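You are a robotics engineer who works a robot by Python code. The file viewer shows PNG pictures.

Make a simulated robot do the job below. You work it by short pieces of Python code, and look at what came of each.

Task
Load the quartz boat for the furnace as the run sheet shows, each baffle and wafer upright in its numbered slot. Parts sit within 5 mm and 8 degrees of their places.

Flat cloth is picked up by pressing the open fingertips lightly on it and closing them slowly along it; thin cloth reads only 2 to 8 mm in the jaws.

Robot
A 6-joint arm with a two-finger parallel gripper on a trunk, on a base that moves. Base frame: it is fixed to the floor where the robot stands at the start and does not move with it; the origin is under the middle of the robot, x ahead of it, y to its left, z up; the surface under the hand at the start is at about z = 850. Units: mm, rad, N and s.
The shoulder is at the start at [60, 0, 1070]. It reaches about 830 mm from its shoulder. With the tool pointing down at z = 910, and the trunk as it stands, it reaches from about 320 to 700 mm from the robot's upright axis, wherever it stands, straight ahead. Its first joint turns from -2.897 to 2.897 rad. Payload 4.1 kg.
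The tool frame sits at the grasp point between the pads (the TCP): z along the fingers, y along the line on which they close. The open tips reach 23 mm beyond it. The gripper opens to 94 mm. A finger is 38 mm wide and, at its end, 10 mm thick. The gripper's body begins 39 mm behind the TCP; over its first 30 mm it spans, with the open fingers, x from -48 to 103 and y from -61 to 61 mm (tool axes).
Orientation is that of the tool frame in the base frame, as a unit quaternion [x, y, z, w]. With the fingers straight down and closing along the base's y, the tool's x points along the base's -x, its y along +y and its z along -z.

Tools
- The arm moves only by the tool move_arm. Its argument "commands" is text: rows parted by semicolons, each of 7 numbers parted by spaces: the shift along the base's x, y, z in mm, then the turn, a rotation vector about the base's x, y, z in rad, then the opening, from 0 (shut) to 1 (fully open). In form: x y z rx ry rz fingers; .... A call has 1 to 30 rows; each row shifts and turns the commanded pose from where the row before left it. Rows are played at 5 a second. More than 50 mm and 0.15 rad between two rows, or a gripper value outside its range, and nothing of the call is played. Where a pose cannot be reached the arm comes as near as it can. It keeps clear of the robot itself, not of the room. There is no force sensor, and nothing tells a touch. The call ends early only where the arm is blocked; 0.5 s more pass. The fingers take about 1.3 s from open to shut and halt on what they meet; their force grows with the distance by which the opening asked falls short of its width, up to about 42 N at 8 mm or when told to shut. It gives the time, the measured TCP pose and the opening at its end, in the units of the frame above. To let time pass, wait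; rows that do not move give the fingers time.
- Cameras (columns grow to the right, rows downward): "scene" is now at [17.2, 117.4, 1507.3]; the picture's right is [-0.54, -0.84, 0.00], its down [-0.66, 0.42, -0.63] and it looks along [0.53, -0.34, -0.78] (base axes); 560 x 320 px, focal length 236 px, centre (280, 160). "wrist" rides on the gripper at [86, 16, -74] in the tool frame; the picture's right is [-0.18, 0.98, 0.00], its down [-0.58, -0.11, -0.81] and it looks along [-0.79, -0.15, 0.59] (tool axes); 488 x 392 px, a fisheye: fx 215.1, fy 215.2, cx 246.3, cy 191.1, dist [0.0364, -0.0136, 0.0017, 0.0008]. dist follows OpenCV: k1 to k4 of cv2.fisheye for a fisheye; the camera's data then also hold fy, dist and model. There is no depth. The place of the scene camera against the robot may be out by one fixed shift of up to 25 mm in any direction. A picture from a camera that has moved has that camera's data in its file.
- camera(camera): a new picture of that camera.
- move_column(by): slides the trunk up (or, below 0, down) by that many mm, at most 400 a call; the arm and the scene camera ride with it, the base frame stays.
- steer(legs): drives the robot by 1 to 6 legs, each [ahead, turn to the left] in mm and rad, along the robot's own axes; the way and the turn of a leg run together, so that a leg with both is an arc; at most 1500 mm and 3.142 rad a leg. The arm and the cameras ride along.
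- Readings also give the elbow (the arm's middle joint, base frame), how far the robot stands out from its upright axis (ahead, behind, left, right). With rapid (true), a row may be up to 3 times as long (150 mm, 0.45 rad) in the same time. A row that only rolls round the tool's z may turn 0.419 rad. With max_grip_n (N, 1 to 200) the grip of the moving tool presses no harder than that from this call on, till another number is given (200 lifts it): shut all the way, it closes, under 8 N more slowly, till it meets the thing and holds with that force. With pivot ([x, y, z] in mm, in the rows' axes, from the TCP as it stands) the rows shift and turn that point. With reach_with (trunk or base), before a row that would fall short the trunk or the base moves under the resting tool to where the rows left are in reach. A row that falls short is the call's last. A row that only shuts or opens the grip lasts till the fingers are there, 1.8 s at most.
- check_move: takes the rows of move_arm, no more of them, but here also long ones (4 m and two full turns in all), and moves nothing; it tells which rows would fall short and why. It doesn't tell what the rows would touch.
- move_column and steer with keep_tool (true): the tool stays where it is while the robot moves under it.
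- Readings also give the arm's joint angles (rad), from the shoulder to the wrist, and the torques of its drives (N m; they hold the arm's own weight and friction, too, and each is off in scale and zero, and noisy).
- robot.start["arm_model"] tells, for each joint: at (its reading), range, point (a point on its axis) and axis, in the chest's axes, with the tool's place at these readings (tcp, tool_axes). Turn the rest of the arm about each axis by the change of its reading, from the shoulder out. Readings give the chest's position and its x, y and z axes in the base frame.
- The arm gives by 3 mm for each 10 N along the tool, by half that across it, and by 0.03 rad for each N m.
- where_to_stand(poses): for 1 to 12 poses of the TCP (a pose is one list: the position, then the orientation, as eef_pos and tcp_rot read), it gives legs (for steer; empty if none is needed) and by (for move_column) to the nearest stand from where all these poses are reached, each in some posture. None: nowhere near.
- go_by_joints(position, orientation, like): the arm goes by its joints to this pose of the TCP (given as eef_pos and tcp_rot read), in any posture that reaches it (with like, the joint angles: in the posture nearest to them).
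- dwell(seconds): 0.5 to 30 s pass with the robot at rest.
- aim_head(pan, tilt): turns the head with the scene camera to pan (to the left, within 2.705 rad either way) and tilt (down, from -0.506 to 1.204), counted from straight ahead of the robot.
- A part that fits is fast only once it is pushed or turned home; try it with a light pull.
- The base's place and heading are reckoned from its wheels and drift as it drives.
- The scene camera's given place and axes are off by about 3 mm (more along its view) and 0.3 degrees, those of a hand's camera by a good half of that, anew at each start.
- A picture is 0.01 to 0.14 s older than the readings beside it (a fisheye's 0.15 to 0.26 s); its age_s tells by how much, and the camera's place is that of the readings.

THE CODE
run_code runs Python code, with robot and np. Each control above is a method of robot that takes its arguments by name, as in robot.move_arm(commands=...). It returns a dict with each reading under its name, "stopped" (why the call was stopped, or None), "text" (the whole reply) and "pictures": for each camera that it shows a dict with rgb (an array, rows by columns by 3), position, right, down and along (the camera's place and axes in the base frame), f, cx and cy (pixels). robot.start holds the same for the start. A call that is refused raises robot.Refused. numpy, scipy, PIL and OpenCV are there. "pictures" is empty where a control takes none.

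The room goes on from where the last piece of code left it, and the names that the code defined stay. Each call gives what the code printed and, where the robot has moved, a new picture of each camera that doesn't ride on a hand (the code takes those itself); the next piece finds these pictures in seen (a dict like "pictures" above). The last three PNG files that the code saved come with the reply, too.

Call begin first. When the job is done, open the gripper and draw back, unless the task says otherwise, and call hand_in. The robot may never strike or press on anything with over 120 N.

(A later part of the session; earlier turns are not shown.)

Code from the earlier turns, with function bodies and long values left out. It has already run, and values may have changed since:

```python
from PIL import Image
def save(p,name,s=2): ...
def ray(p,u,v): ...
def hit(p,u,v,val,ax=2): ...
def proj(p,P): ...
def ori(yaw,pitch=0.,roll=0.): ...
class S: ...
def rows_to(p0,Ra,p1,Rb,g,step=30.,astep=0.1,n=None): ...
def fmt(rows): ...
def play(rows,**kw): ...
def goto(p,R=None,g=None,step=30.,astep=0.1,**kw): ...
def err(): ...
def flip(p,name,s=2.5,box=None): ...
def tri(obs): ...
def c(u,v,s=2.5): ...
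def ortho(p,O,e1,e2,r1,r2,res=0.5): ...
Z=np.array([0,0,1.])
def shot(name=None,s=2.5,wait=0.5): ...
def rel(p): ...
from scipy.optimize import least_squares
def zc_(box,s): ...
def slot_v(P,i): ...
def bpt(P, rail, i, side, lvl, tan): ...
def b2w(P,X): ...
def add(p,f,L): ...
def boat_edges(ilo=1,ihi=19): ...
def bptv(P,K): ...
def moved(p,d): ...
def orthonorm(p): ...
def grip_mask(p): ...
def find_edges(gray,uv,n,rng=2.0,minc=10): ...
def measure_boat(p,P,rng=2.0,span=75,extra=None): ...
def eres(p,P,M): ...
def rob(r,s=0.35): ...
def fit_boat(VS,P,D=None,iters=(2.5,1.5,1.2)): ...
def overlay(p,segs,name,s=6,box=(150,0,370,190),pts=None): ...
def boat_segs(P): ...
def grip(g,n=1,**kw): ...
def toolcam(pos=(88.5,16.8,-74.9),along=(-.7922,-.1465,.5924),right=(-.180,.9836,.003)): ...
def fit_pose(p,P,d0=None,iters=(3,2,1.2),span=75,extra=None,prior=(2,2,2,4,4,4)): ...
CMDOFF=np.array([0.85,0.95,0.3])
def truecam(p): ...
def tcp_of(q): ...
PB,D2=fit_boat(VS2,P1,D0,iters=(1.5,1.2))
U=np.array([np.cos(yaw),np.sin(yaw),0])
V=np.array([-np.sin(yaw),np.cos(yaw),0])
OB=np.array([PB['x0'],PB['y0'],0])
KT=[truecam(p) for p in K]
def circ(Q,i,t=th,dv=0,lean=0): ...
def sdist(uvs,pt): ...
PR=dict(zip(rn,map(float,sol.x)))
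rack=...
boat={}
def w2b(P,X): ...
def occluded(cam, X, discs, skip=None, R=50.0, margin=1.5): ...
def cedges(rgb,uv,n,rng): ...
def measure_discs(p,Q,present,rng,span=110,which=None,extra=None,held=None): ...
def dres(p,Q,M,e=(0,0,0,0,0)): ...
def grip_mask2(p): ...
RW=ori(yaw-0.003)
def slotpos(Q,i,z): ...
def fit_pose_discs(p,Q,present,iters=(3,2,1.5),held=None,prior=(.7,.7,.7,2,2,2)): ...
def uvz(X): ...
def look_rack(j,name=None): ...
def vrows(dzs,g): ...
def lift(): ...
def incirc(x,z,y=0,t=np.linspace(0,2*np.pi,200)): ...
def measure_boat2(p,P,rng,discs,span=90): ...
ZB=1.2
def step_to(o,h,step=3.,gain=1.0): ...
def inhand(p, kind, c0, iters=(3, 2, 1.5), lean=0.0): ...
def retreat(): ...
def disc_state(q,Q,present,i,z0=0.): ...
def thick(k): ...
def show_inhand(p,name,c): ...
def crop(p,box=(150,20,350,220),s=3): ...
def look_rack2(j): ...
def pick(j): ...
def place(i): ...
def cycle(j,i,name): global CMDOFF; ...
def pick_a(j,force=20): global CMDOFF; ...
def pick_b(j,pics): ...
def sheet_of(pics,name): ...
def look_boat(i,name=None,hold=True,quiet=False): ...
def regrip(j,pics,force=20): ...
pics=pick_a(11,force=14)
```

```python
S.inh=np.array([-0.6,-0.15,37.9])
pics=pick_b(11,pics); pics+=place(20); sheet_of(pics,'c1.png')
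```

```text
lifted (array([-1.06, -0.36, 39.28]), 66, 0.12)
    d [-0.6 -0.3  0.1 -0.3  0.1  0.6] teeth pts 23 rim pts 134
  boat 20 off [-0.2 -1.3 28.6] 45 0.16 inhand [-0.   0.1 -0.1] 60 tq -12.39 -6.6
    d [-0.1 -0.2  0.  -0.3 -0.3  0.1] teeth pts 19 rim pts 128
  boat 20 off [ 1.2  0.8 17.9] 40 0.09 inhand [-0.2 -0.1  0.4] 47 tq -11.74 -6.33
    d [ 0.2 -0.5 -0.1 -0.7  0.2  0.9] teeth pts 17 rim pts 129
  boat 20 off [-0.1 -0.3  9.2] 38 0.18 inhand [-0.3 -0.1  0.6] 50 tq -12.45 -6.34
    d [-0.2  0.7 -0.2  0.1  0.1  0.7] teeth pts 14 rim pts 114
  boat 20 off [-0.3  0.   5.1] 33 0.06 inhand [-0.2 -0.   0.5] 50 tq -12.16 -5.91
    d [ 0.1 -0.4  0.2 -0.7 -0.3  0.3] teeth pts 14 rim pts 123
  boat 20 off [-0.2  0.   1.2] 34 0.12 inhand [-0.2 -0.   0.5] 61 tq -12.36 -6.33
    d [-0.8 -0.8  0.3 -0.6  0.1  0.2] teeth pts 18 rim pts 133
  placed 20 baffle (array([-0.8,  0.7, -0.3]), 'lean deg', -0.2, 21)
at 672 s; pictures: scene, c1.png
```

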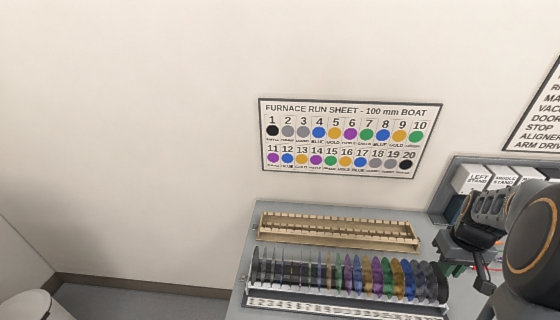

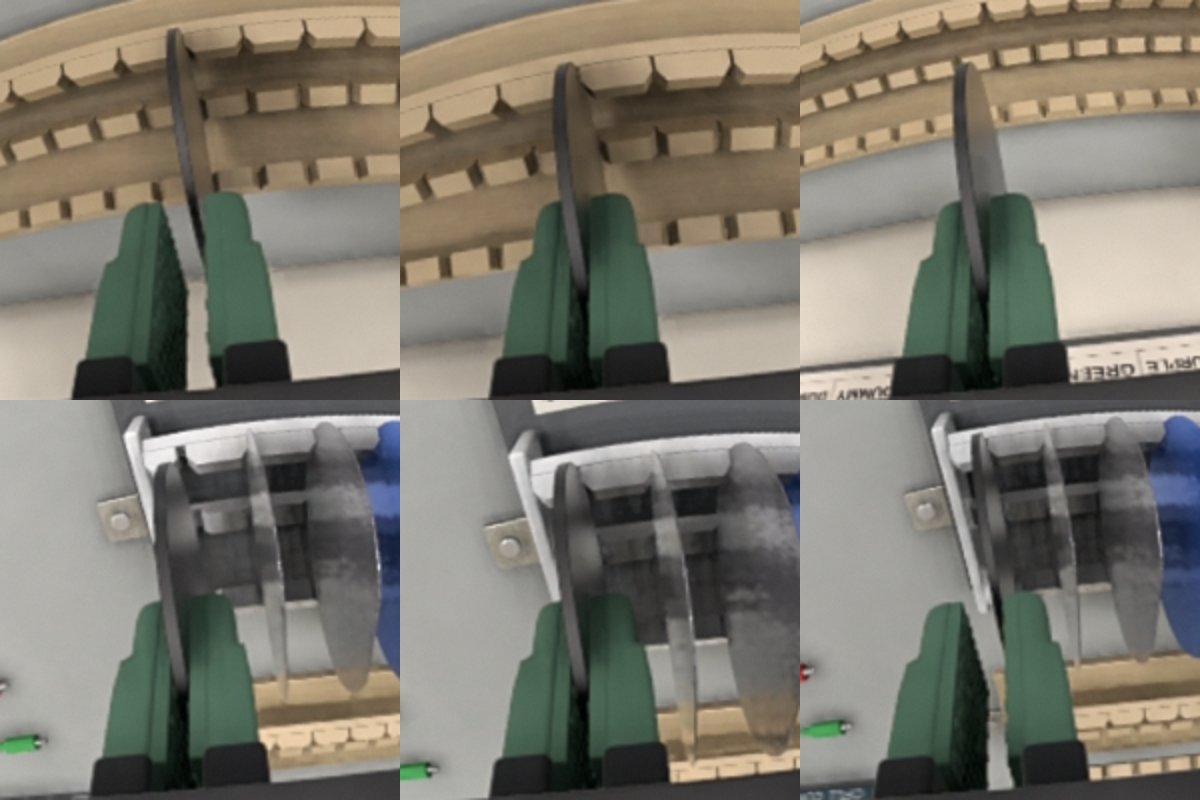

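```python
goto(S.p*[1,1,0]+Z*1045,step=15); grip(1.0)
FV=[]
for t in (-230,-150,-70,10,90,170,215):
    goto(OB-U*10+V*t+Z*1050-CMDOFF,RW); FV.append(truecam(shot()))
QB=dict(PB); QB['R']=50.; QB['zc']+=ZB
FQ=[]
discs=[(k,0,(10.5-k)*PB['pitch'],ZB) for k in boat]
for p in FV:
    d=np.zeros(6)
    for rng in(2.5,1.5):
        q=moved(p,d); M=measure_boat2(q,PB,rng,discs); M2=measure_discs(q,QB,boat,max(rng,2))
        d=least_squares(lambda x:np.r_[rob(eres(moved(p,x),PB,M)),0.15*rob(dres(moved(p,x),QB,M2),0.8),x/[.7,.7,.7,2,2,2]],d).x
    FQ.append(moved(p,d))
for i in range(1,21):
    Ms=[(q,measure_discs(q,QB,boat,3,span=130,which=[i])) for q in FQ]; Ms=[(q,M) for q,M in Ms if len(M['i'])]
    f=lambda x:np.concatenate([dres(q,QB,M,x) for q,M in Ms])
    x=least_squares(lambda x:np.r_[rob(f(x),0.6),x/[5,5,5,.1,.1]],np.zeros(5)).x
    print(i,boat[i],'offset',x[:3].round(1),'lean/yaw deg',np.degrees(x[3:]).round(1),'pts',len(f(x)),'res',round(float(np.median(abs(f(x)))),2))
ims=[np.rot90(overlay(FQ[k],[],None,4,(70,0,430,170)),2) for k in(5,3,1)]
Image.fromarray(np.vstack(ims[:2])).save('f1.png'); Image.fromarray(np.vstack([ims[2],np.rot90(overlay(FQ[0],[],None,4,(70,0,430,170)),2)])).save('f2.png')
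```

```text
1 baffle offset [-0.9  0.2  1.4] lean/yaw deg [ 0.5 -0.1] pts 97 res 0.2
2 dummy offset [-1.1  0.4  1.6] lean/yaw deg [ 0.5 -0.4] pts 138 res 0.34
3 dummy offset [-1.2  0.7  1.1] lean/yaw deg [ 0.4 -0.5] pts 84 res 0.38
4 blue offset [-1.3  0.5  1.2] lean/yaw deg [ 0.3 -0.2] pts 143 res 0.22
5 gold offset [-1.1 -0.4  1.3] lean/yaw deg [-0.6 -0.3] pts 199 res 0.28
6 purple offset [-1.3 -0.1  1.1] lean/yaw deg [-0.2 -0. ] pts 159 res 0.4
7 green offset [-1.   0.7  0.7] lean/yaw deg [-0.2 -0.4] pts 124 res 0.29
8 blue offset [-0.7  0.5  1.2] lean/yaw deg [ 0.3 -0.2] pts 184 res 0.38
9 gold offset [-1.   0.6  1.3] lean/yaw deg [ 0.3 -0.1] pts 140 res 0.26
10 green offset [-0.8 -0.2  0.5] lean/yaw deg [ 0.1 -0.3] pts 127 res 0.44
11 purple offset [-0.8 -0.1  0.9] lean/yaw deg [ 0.2 -0.2] pts 175 res 0.36
12 blue offset [-0.6  0.6  0.5] lean/yaw deg [ 1.1 -0.1] pts 144 res 0.36
13 gold offset [-0.7  0.5  0.9] lean/yaw deg [ 0.6 -0.2] pts 118 res 0.44
14 purple offset [-0.4 -0.1  0.3] lean/yaw deg [ 0.2 -0. ] pts 179 res 0.35
15 green offset [ 0.   0.6 -0.2] lean/yaw deg [ 0.2 -0.2] pts 153 res 0.29
16 gold offset [ 0.  -0.6  0.2] lean/yaw deg [ 0.2 -0.2] pts 82 res 0.34
17 blue offset [-0.  -0.2 -0.6] lean/yaw deg [ 0.1 -0.2] pts 131 res 0.28
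18 dummy offset [ 0.1  0.3 -0.8] lean/yaw deg [ 0.4 -0.2] pts 98 res 0.21
19 dummy offset [-1.8  0.6  1.9] lean/yaw deg [ 0.3 -0.3] pts 52 res 0.16
20 baffle offset [ 0.8 -0.5 -1.4] lean/yaw deg [ 0.3 -0.2] pts 89 res 0.14
at 685 s; pictures: scene, f1.png, f2.png
```

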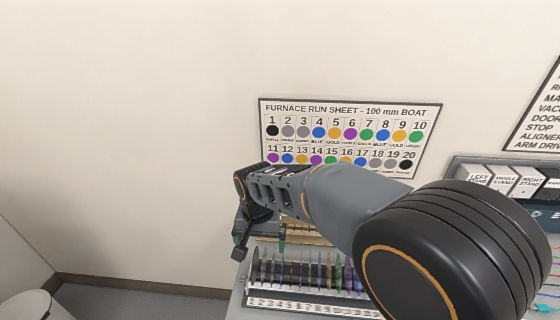

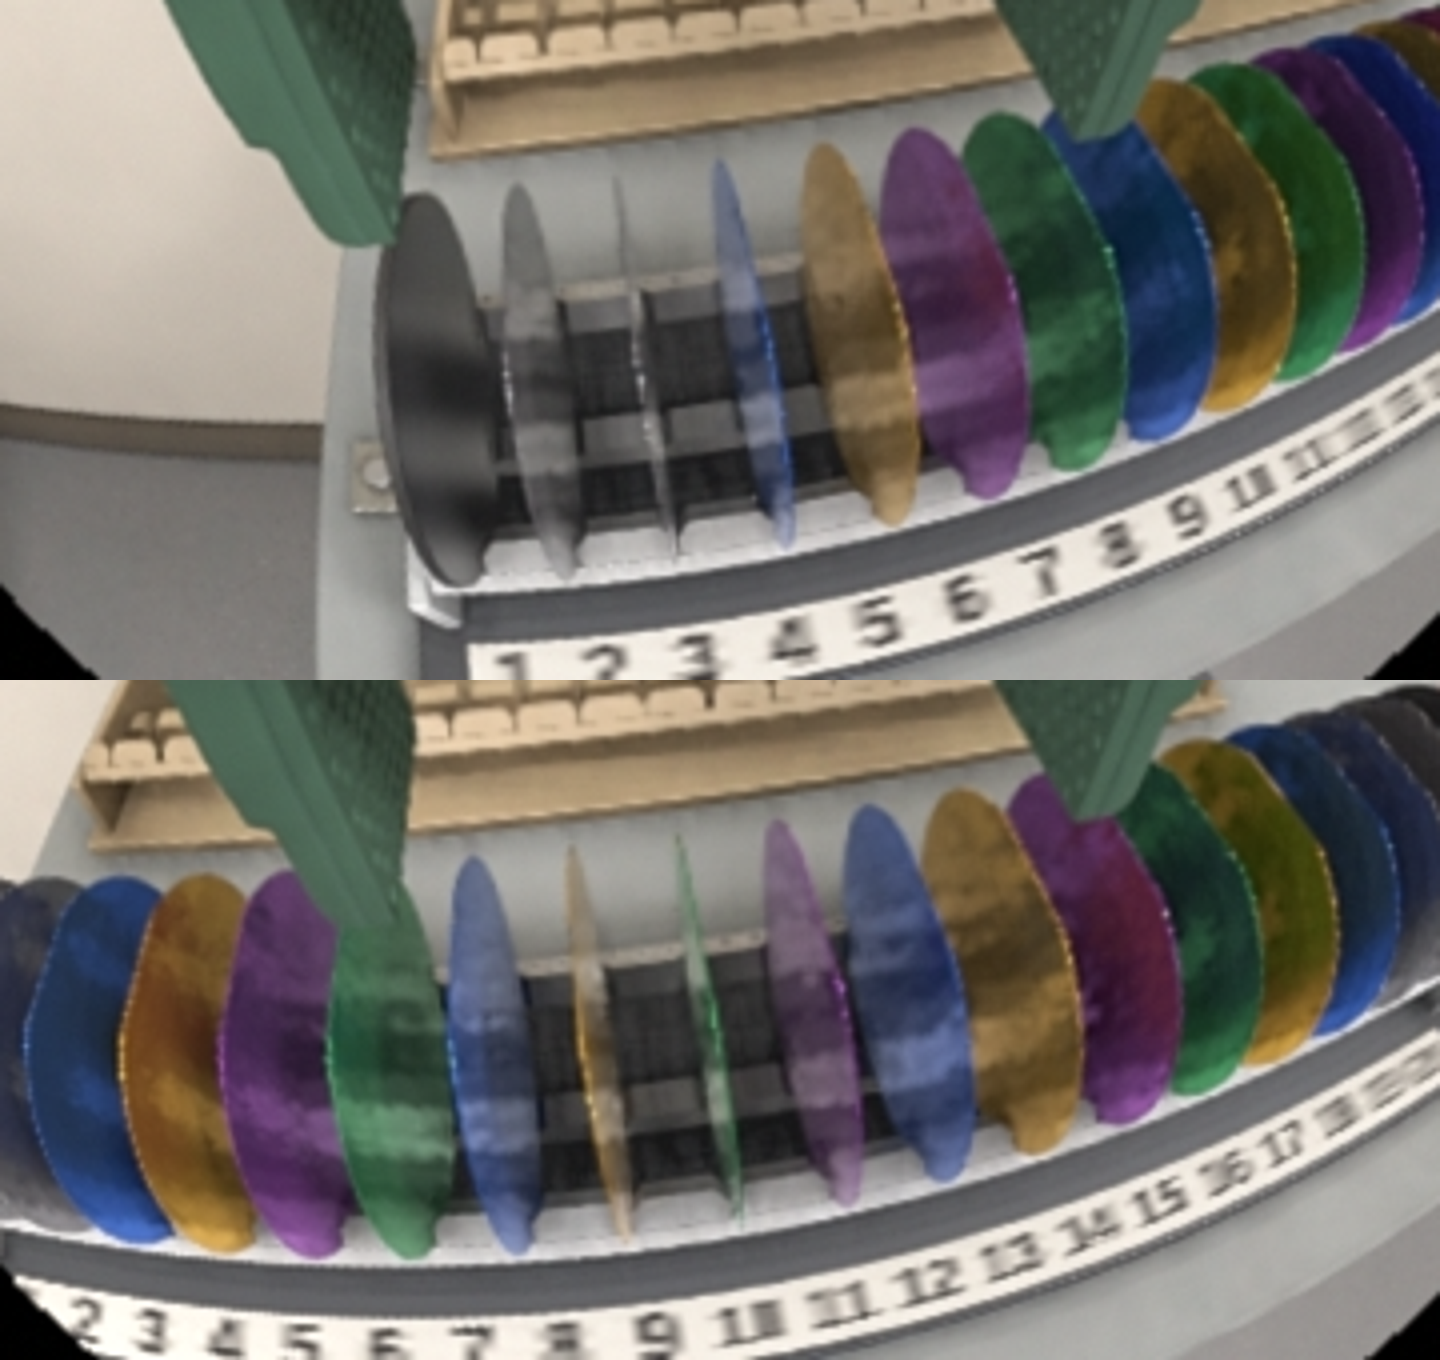

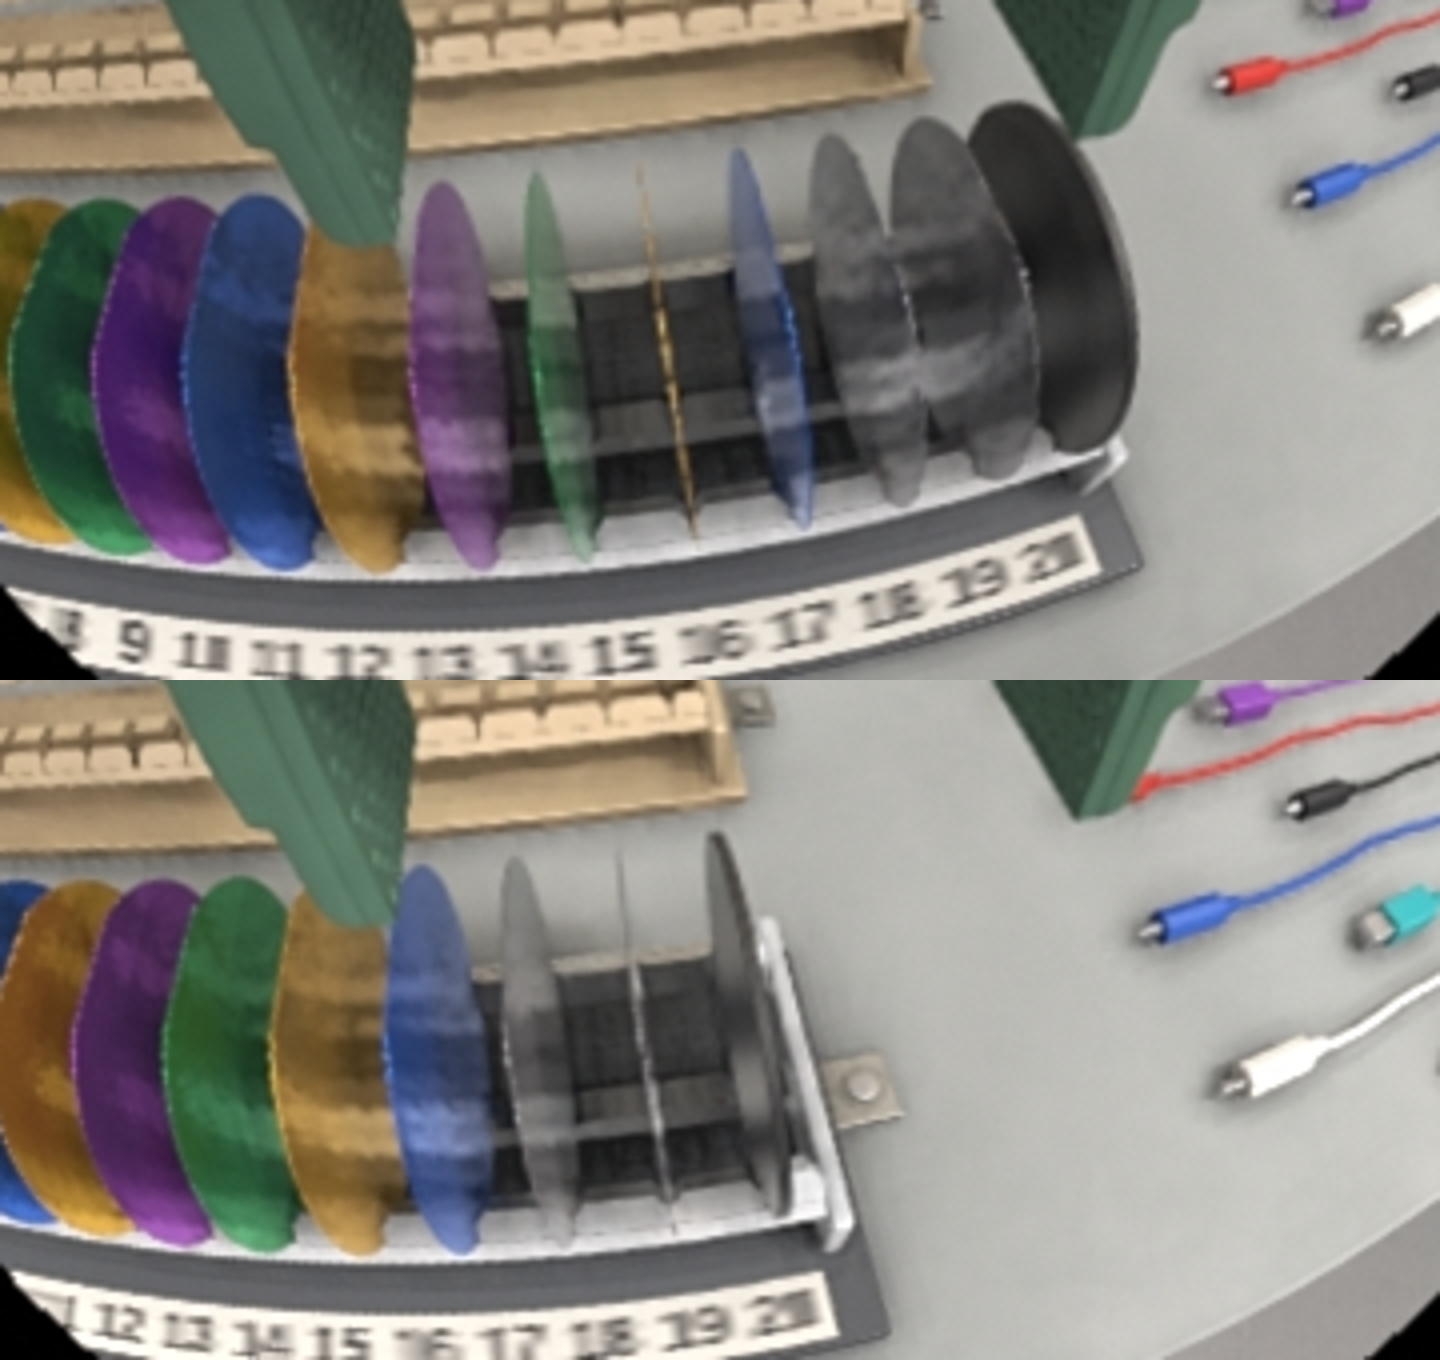

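```python
goto(S.p*[1,1,0]+Z*1180); goto(np.array([370,-218,1182.])-CMDOFF,ori(0))
robot.aim_head(pan=-0.15,tilt=0.78); r=robot.dwell(seconds=3); print(r['eef_pos'],r['width'])
r=robot.camera(camera='scene'); flip(r['pictures']['scene'],'s.png',4.5,(170,20,470,300))
Image.fromarray(np.vstack([np.rot90(overlay(KT[2],[],None,4,(70,30,430,200)),2),np.rot90(overlay(FQ[3],[],None,4,(70,0,430,170)),2)])).save('f1.png')
```

```text
[367.9, -219.2, 1182.2] 93.7
at 694 s; pictures: scene, s.png, f1.png
```

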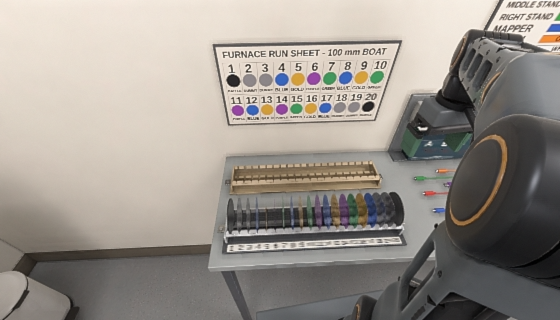

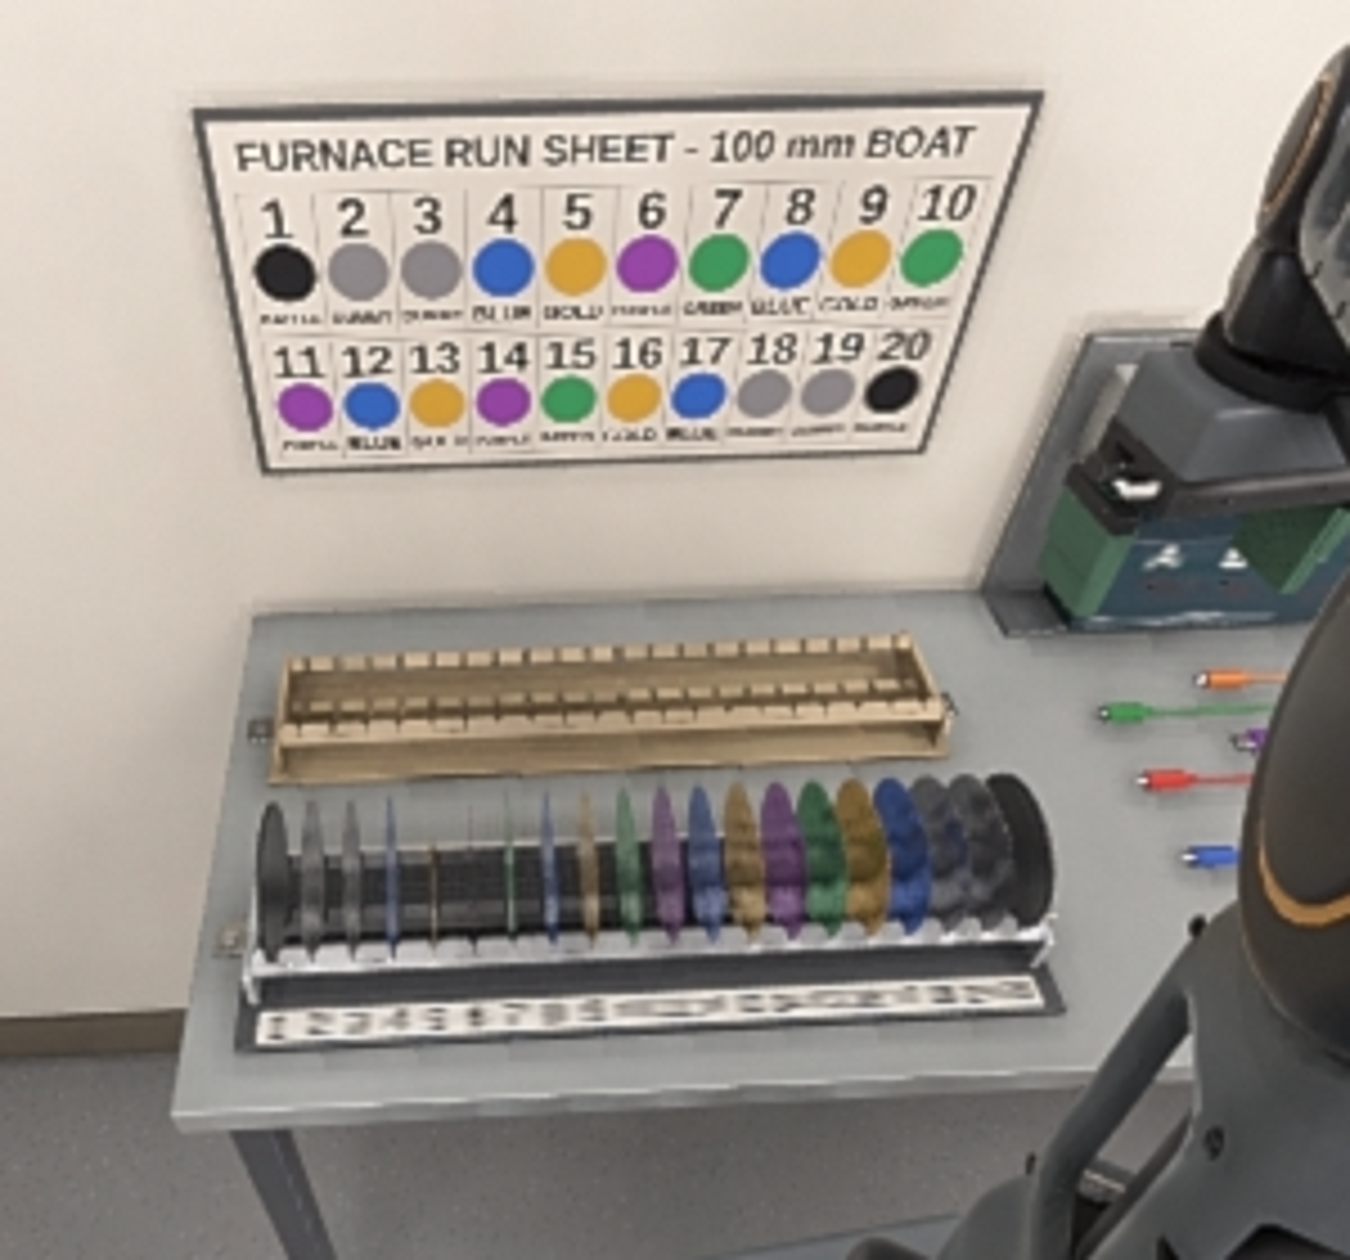

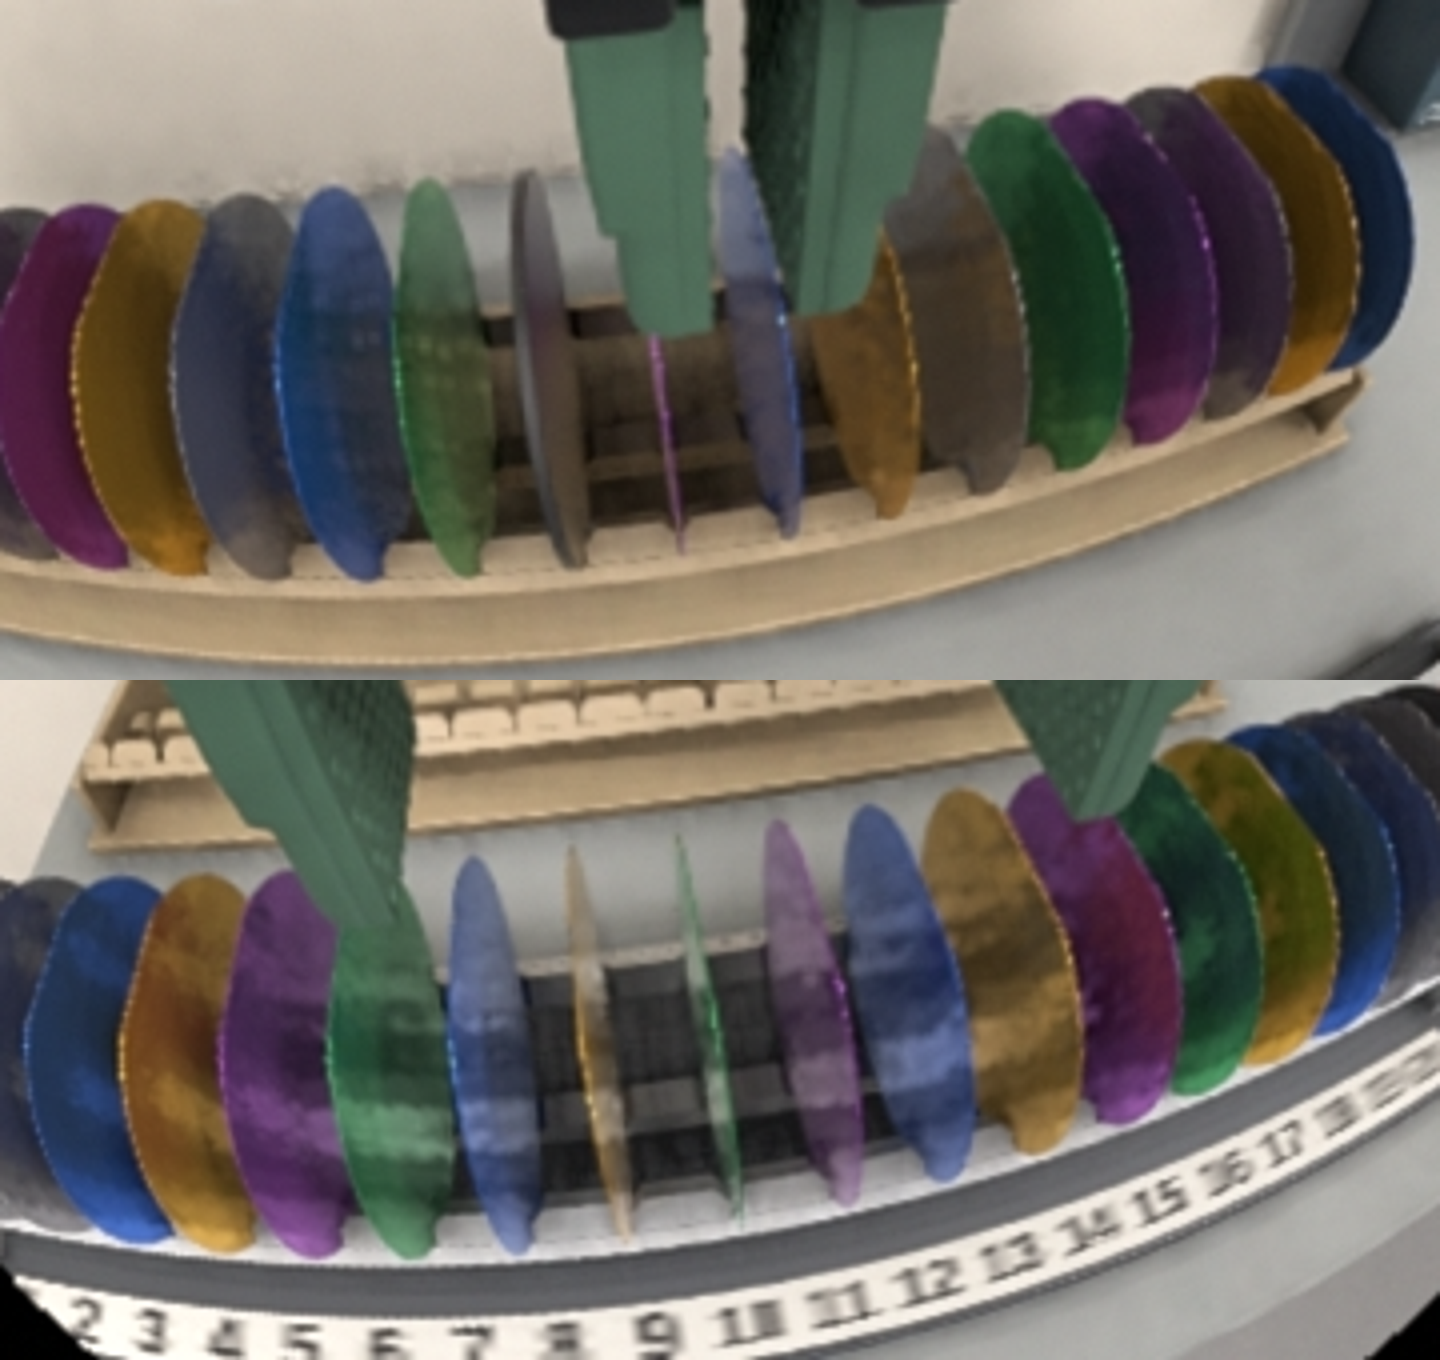

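Request:
hand_in()

```text
Handed in.
```

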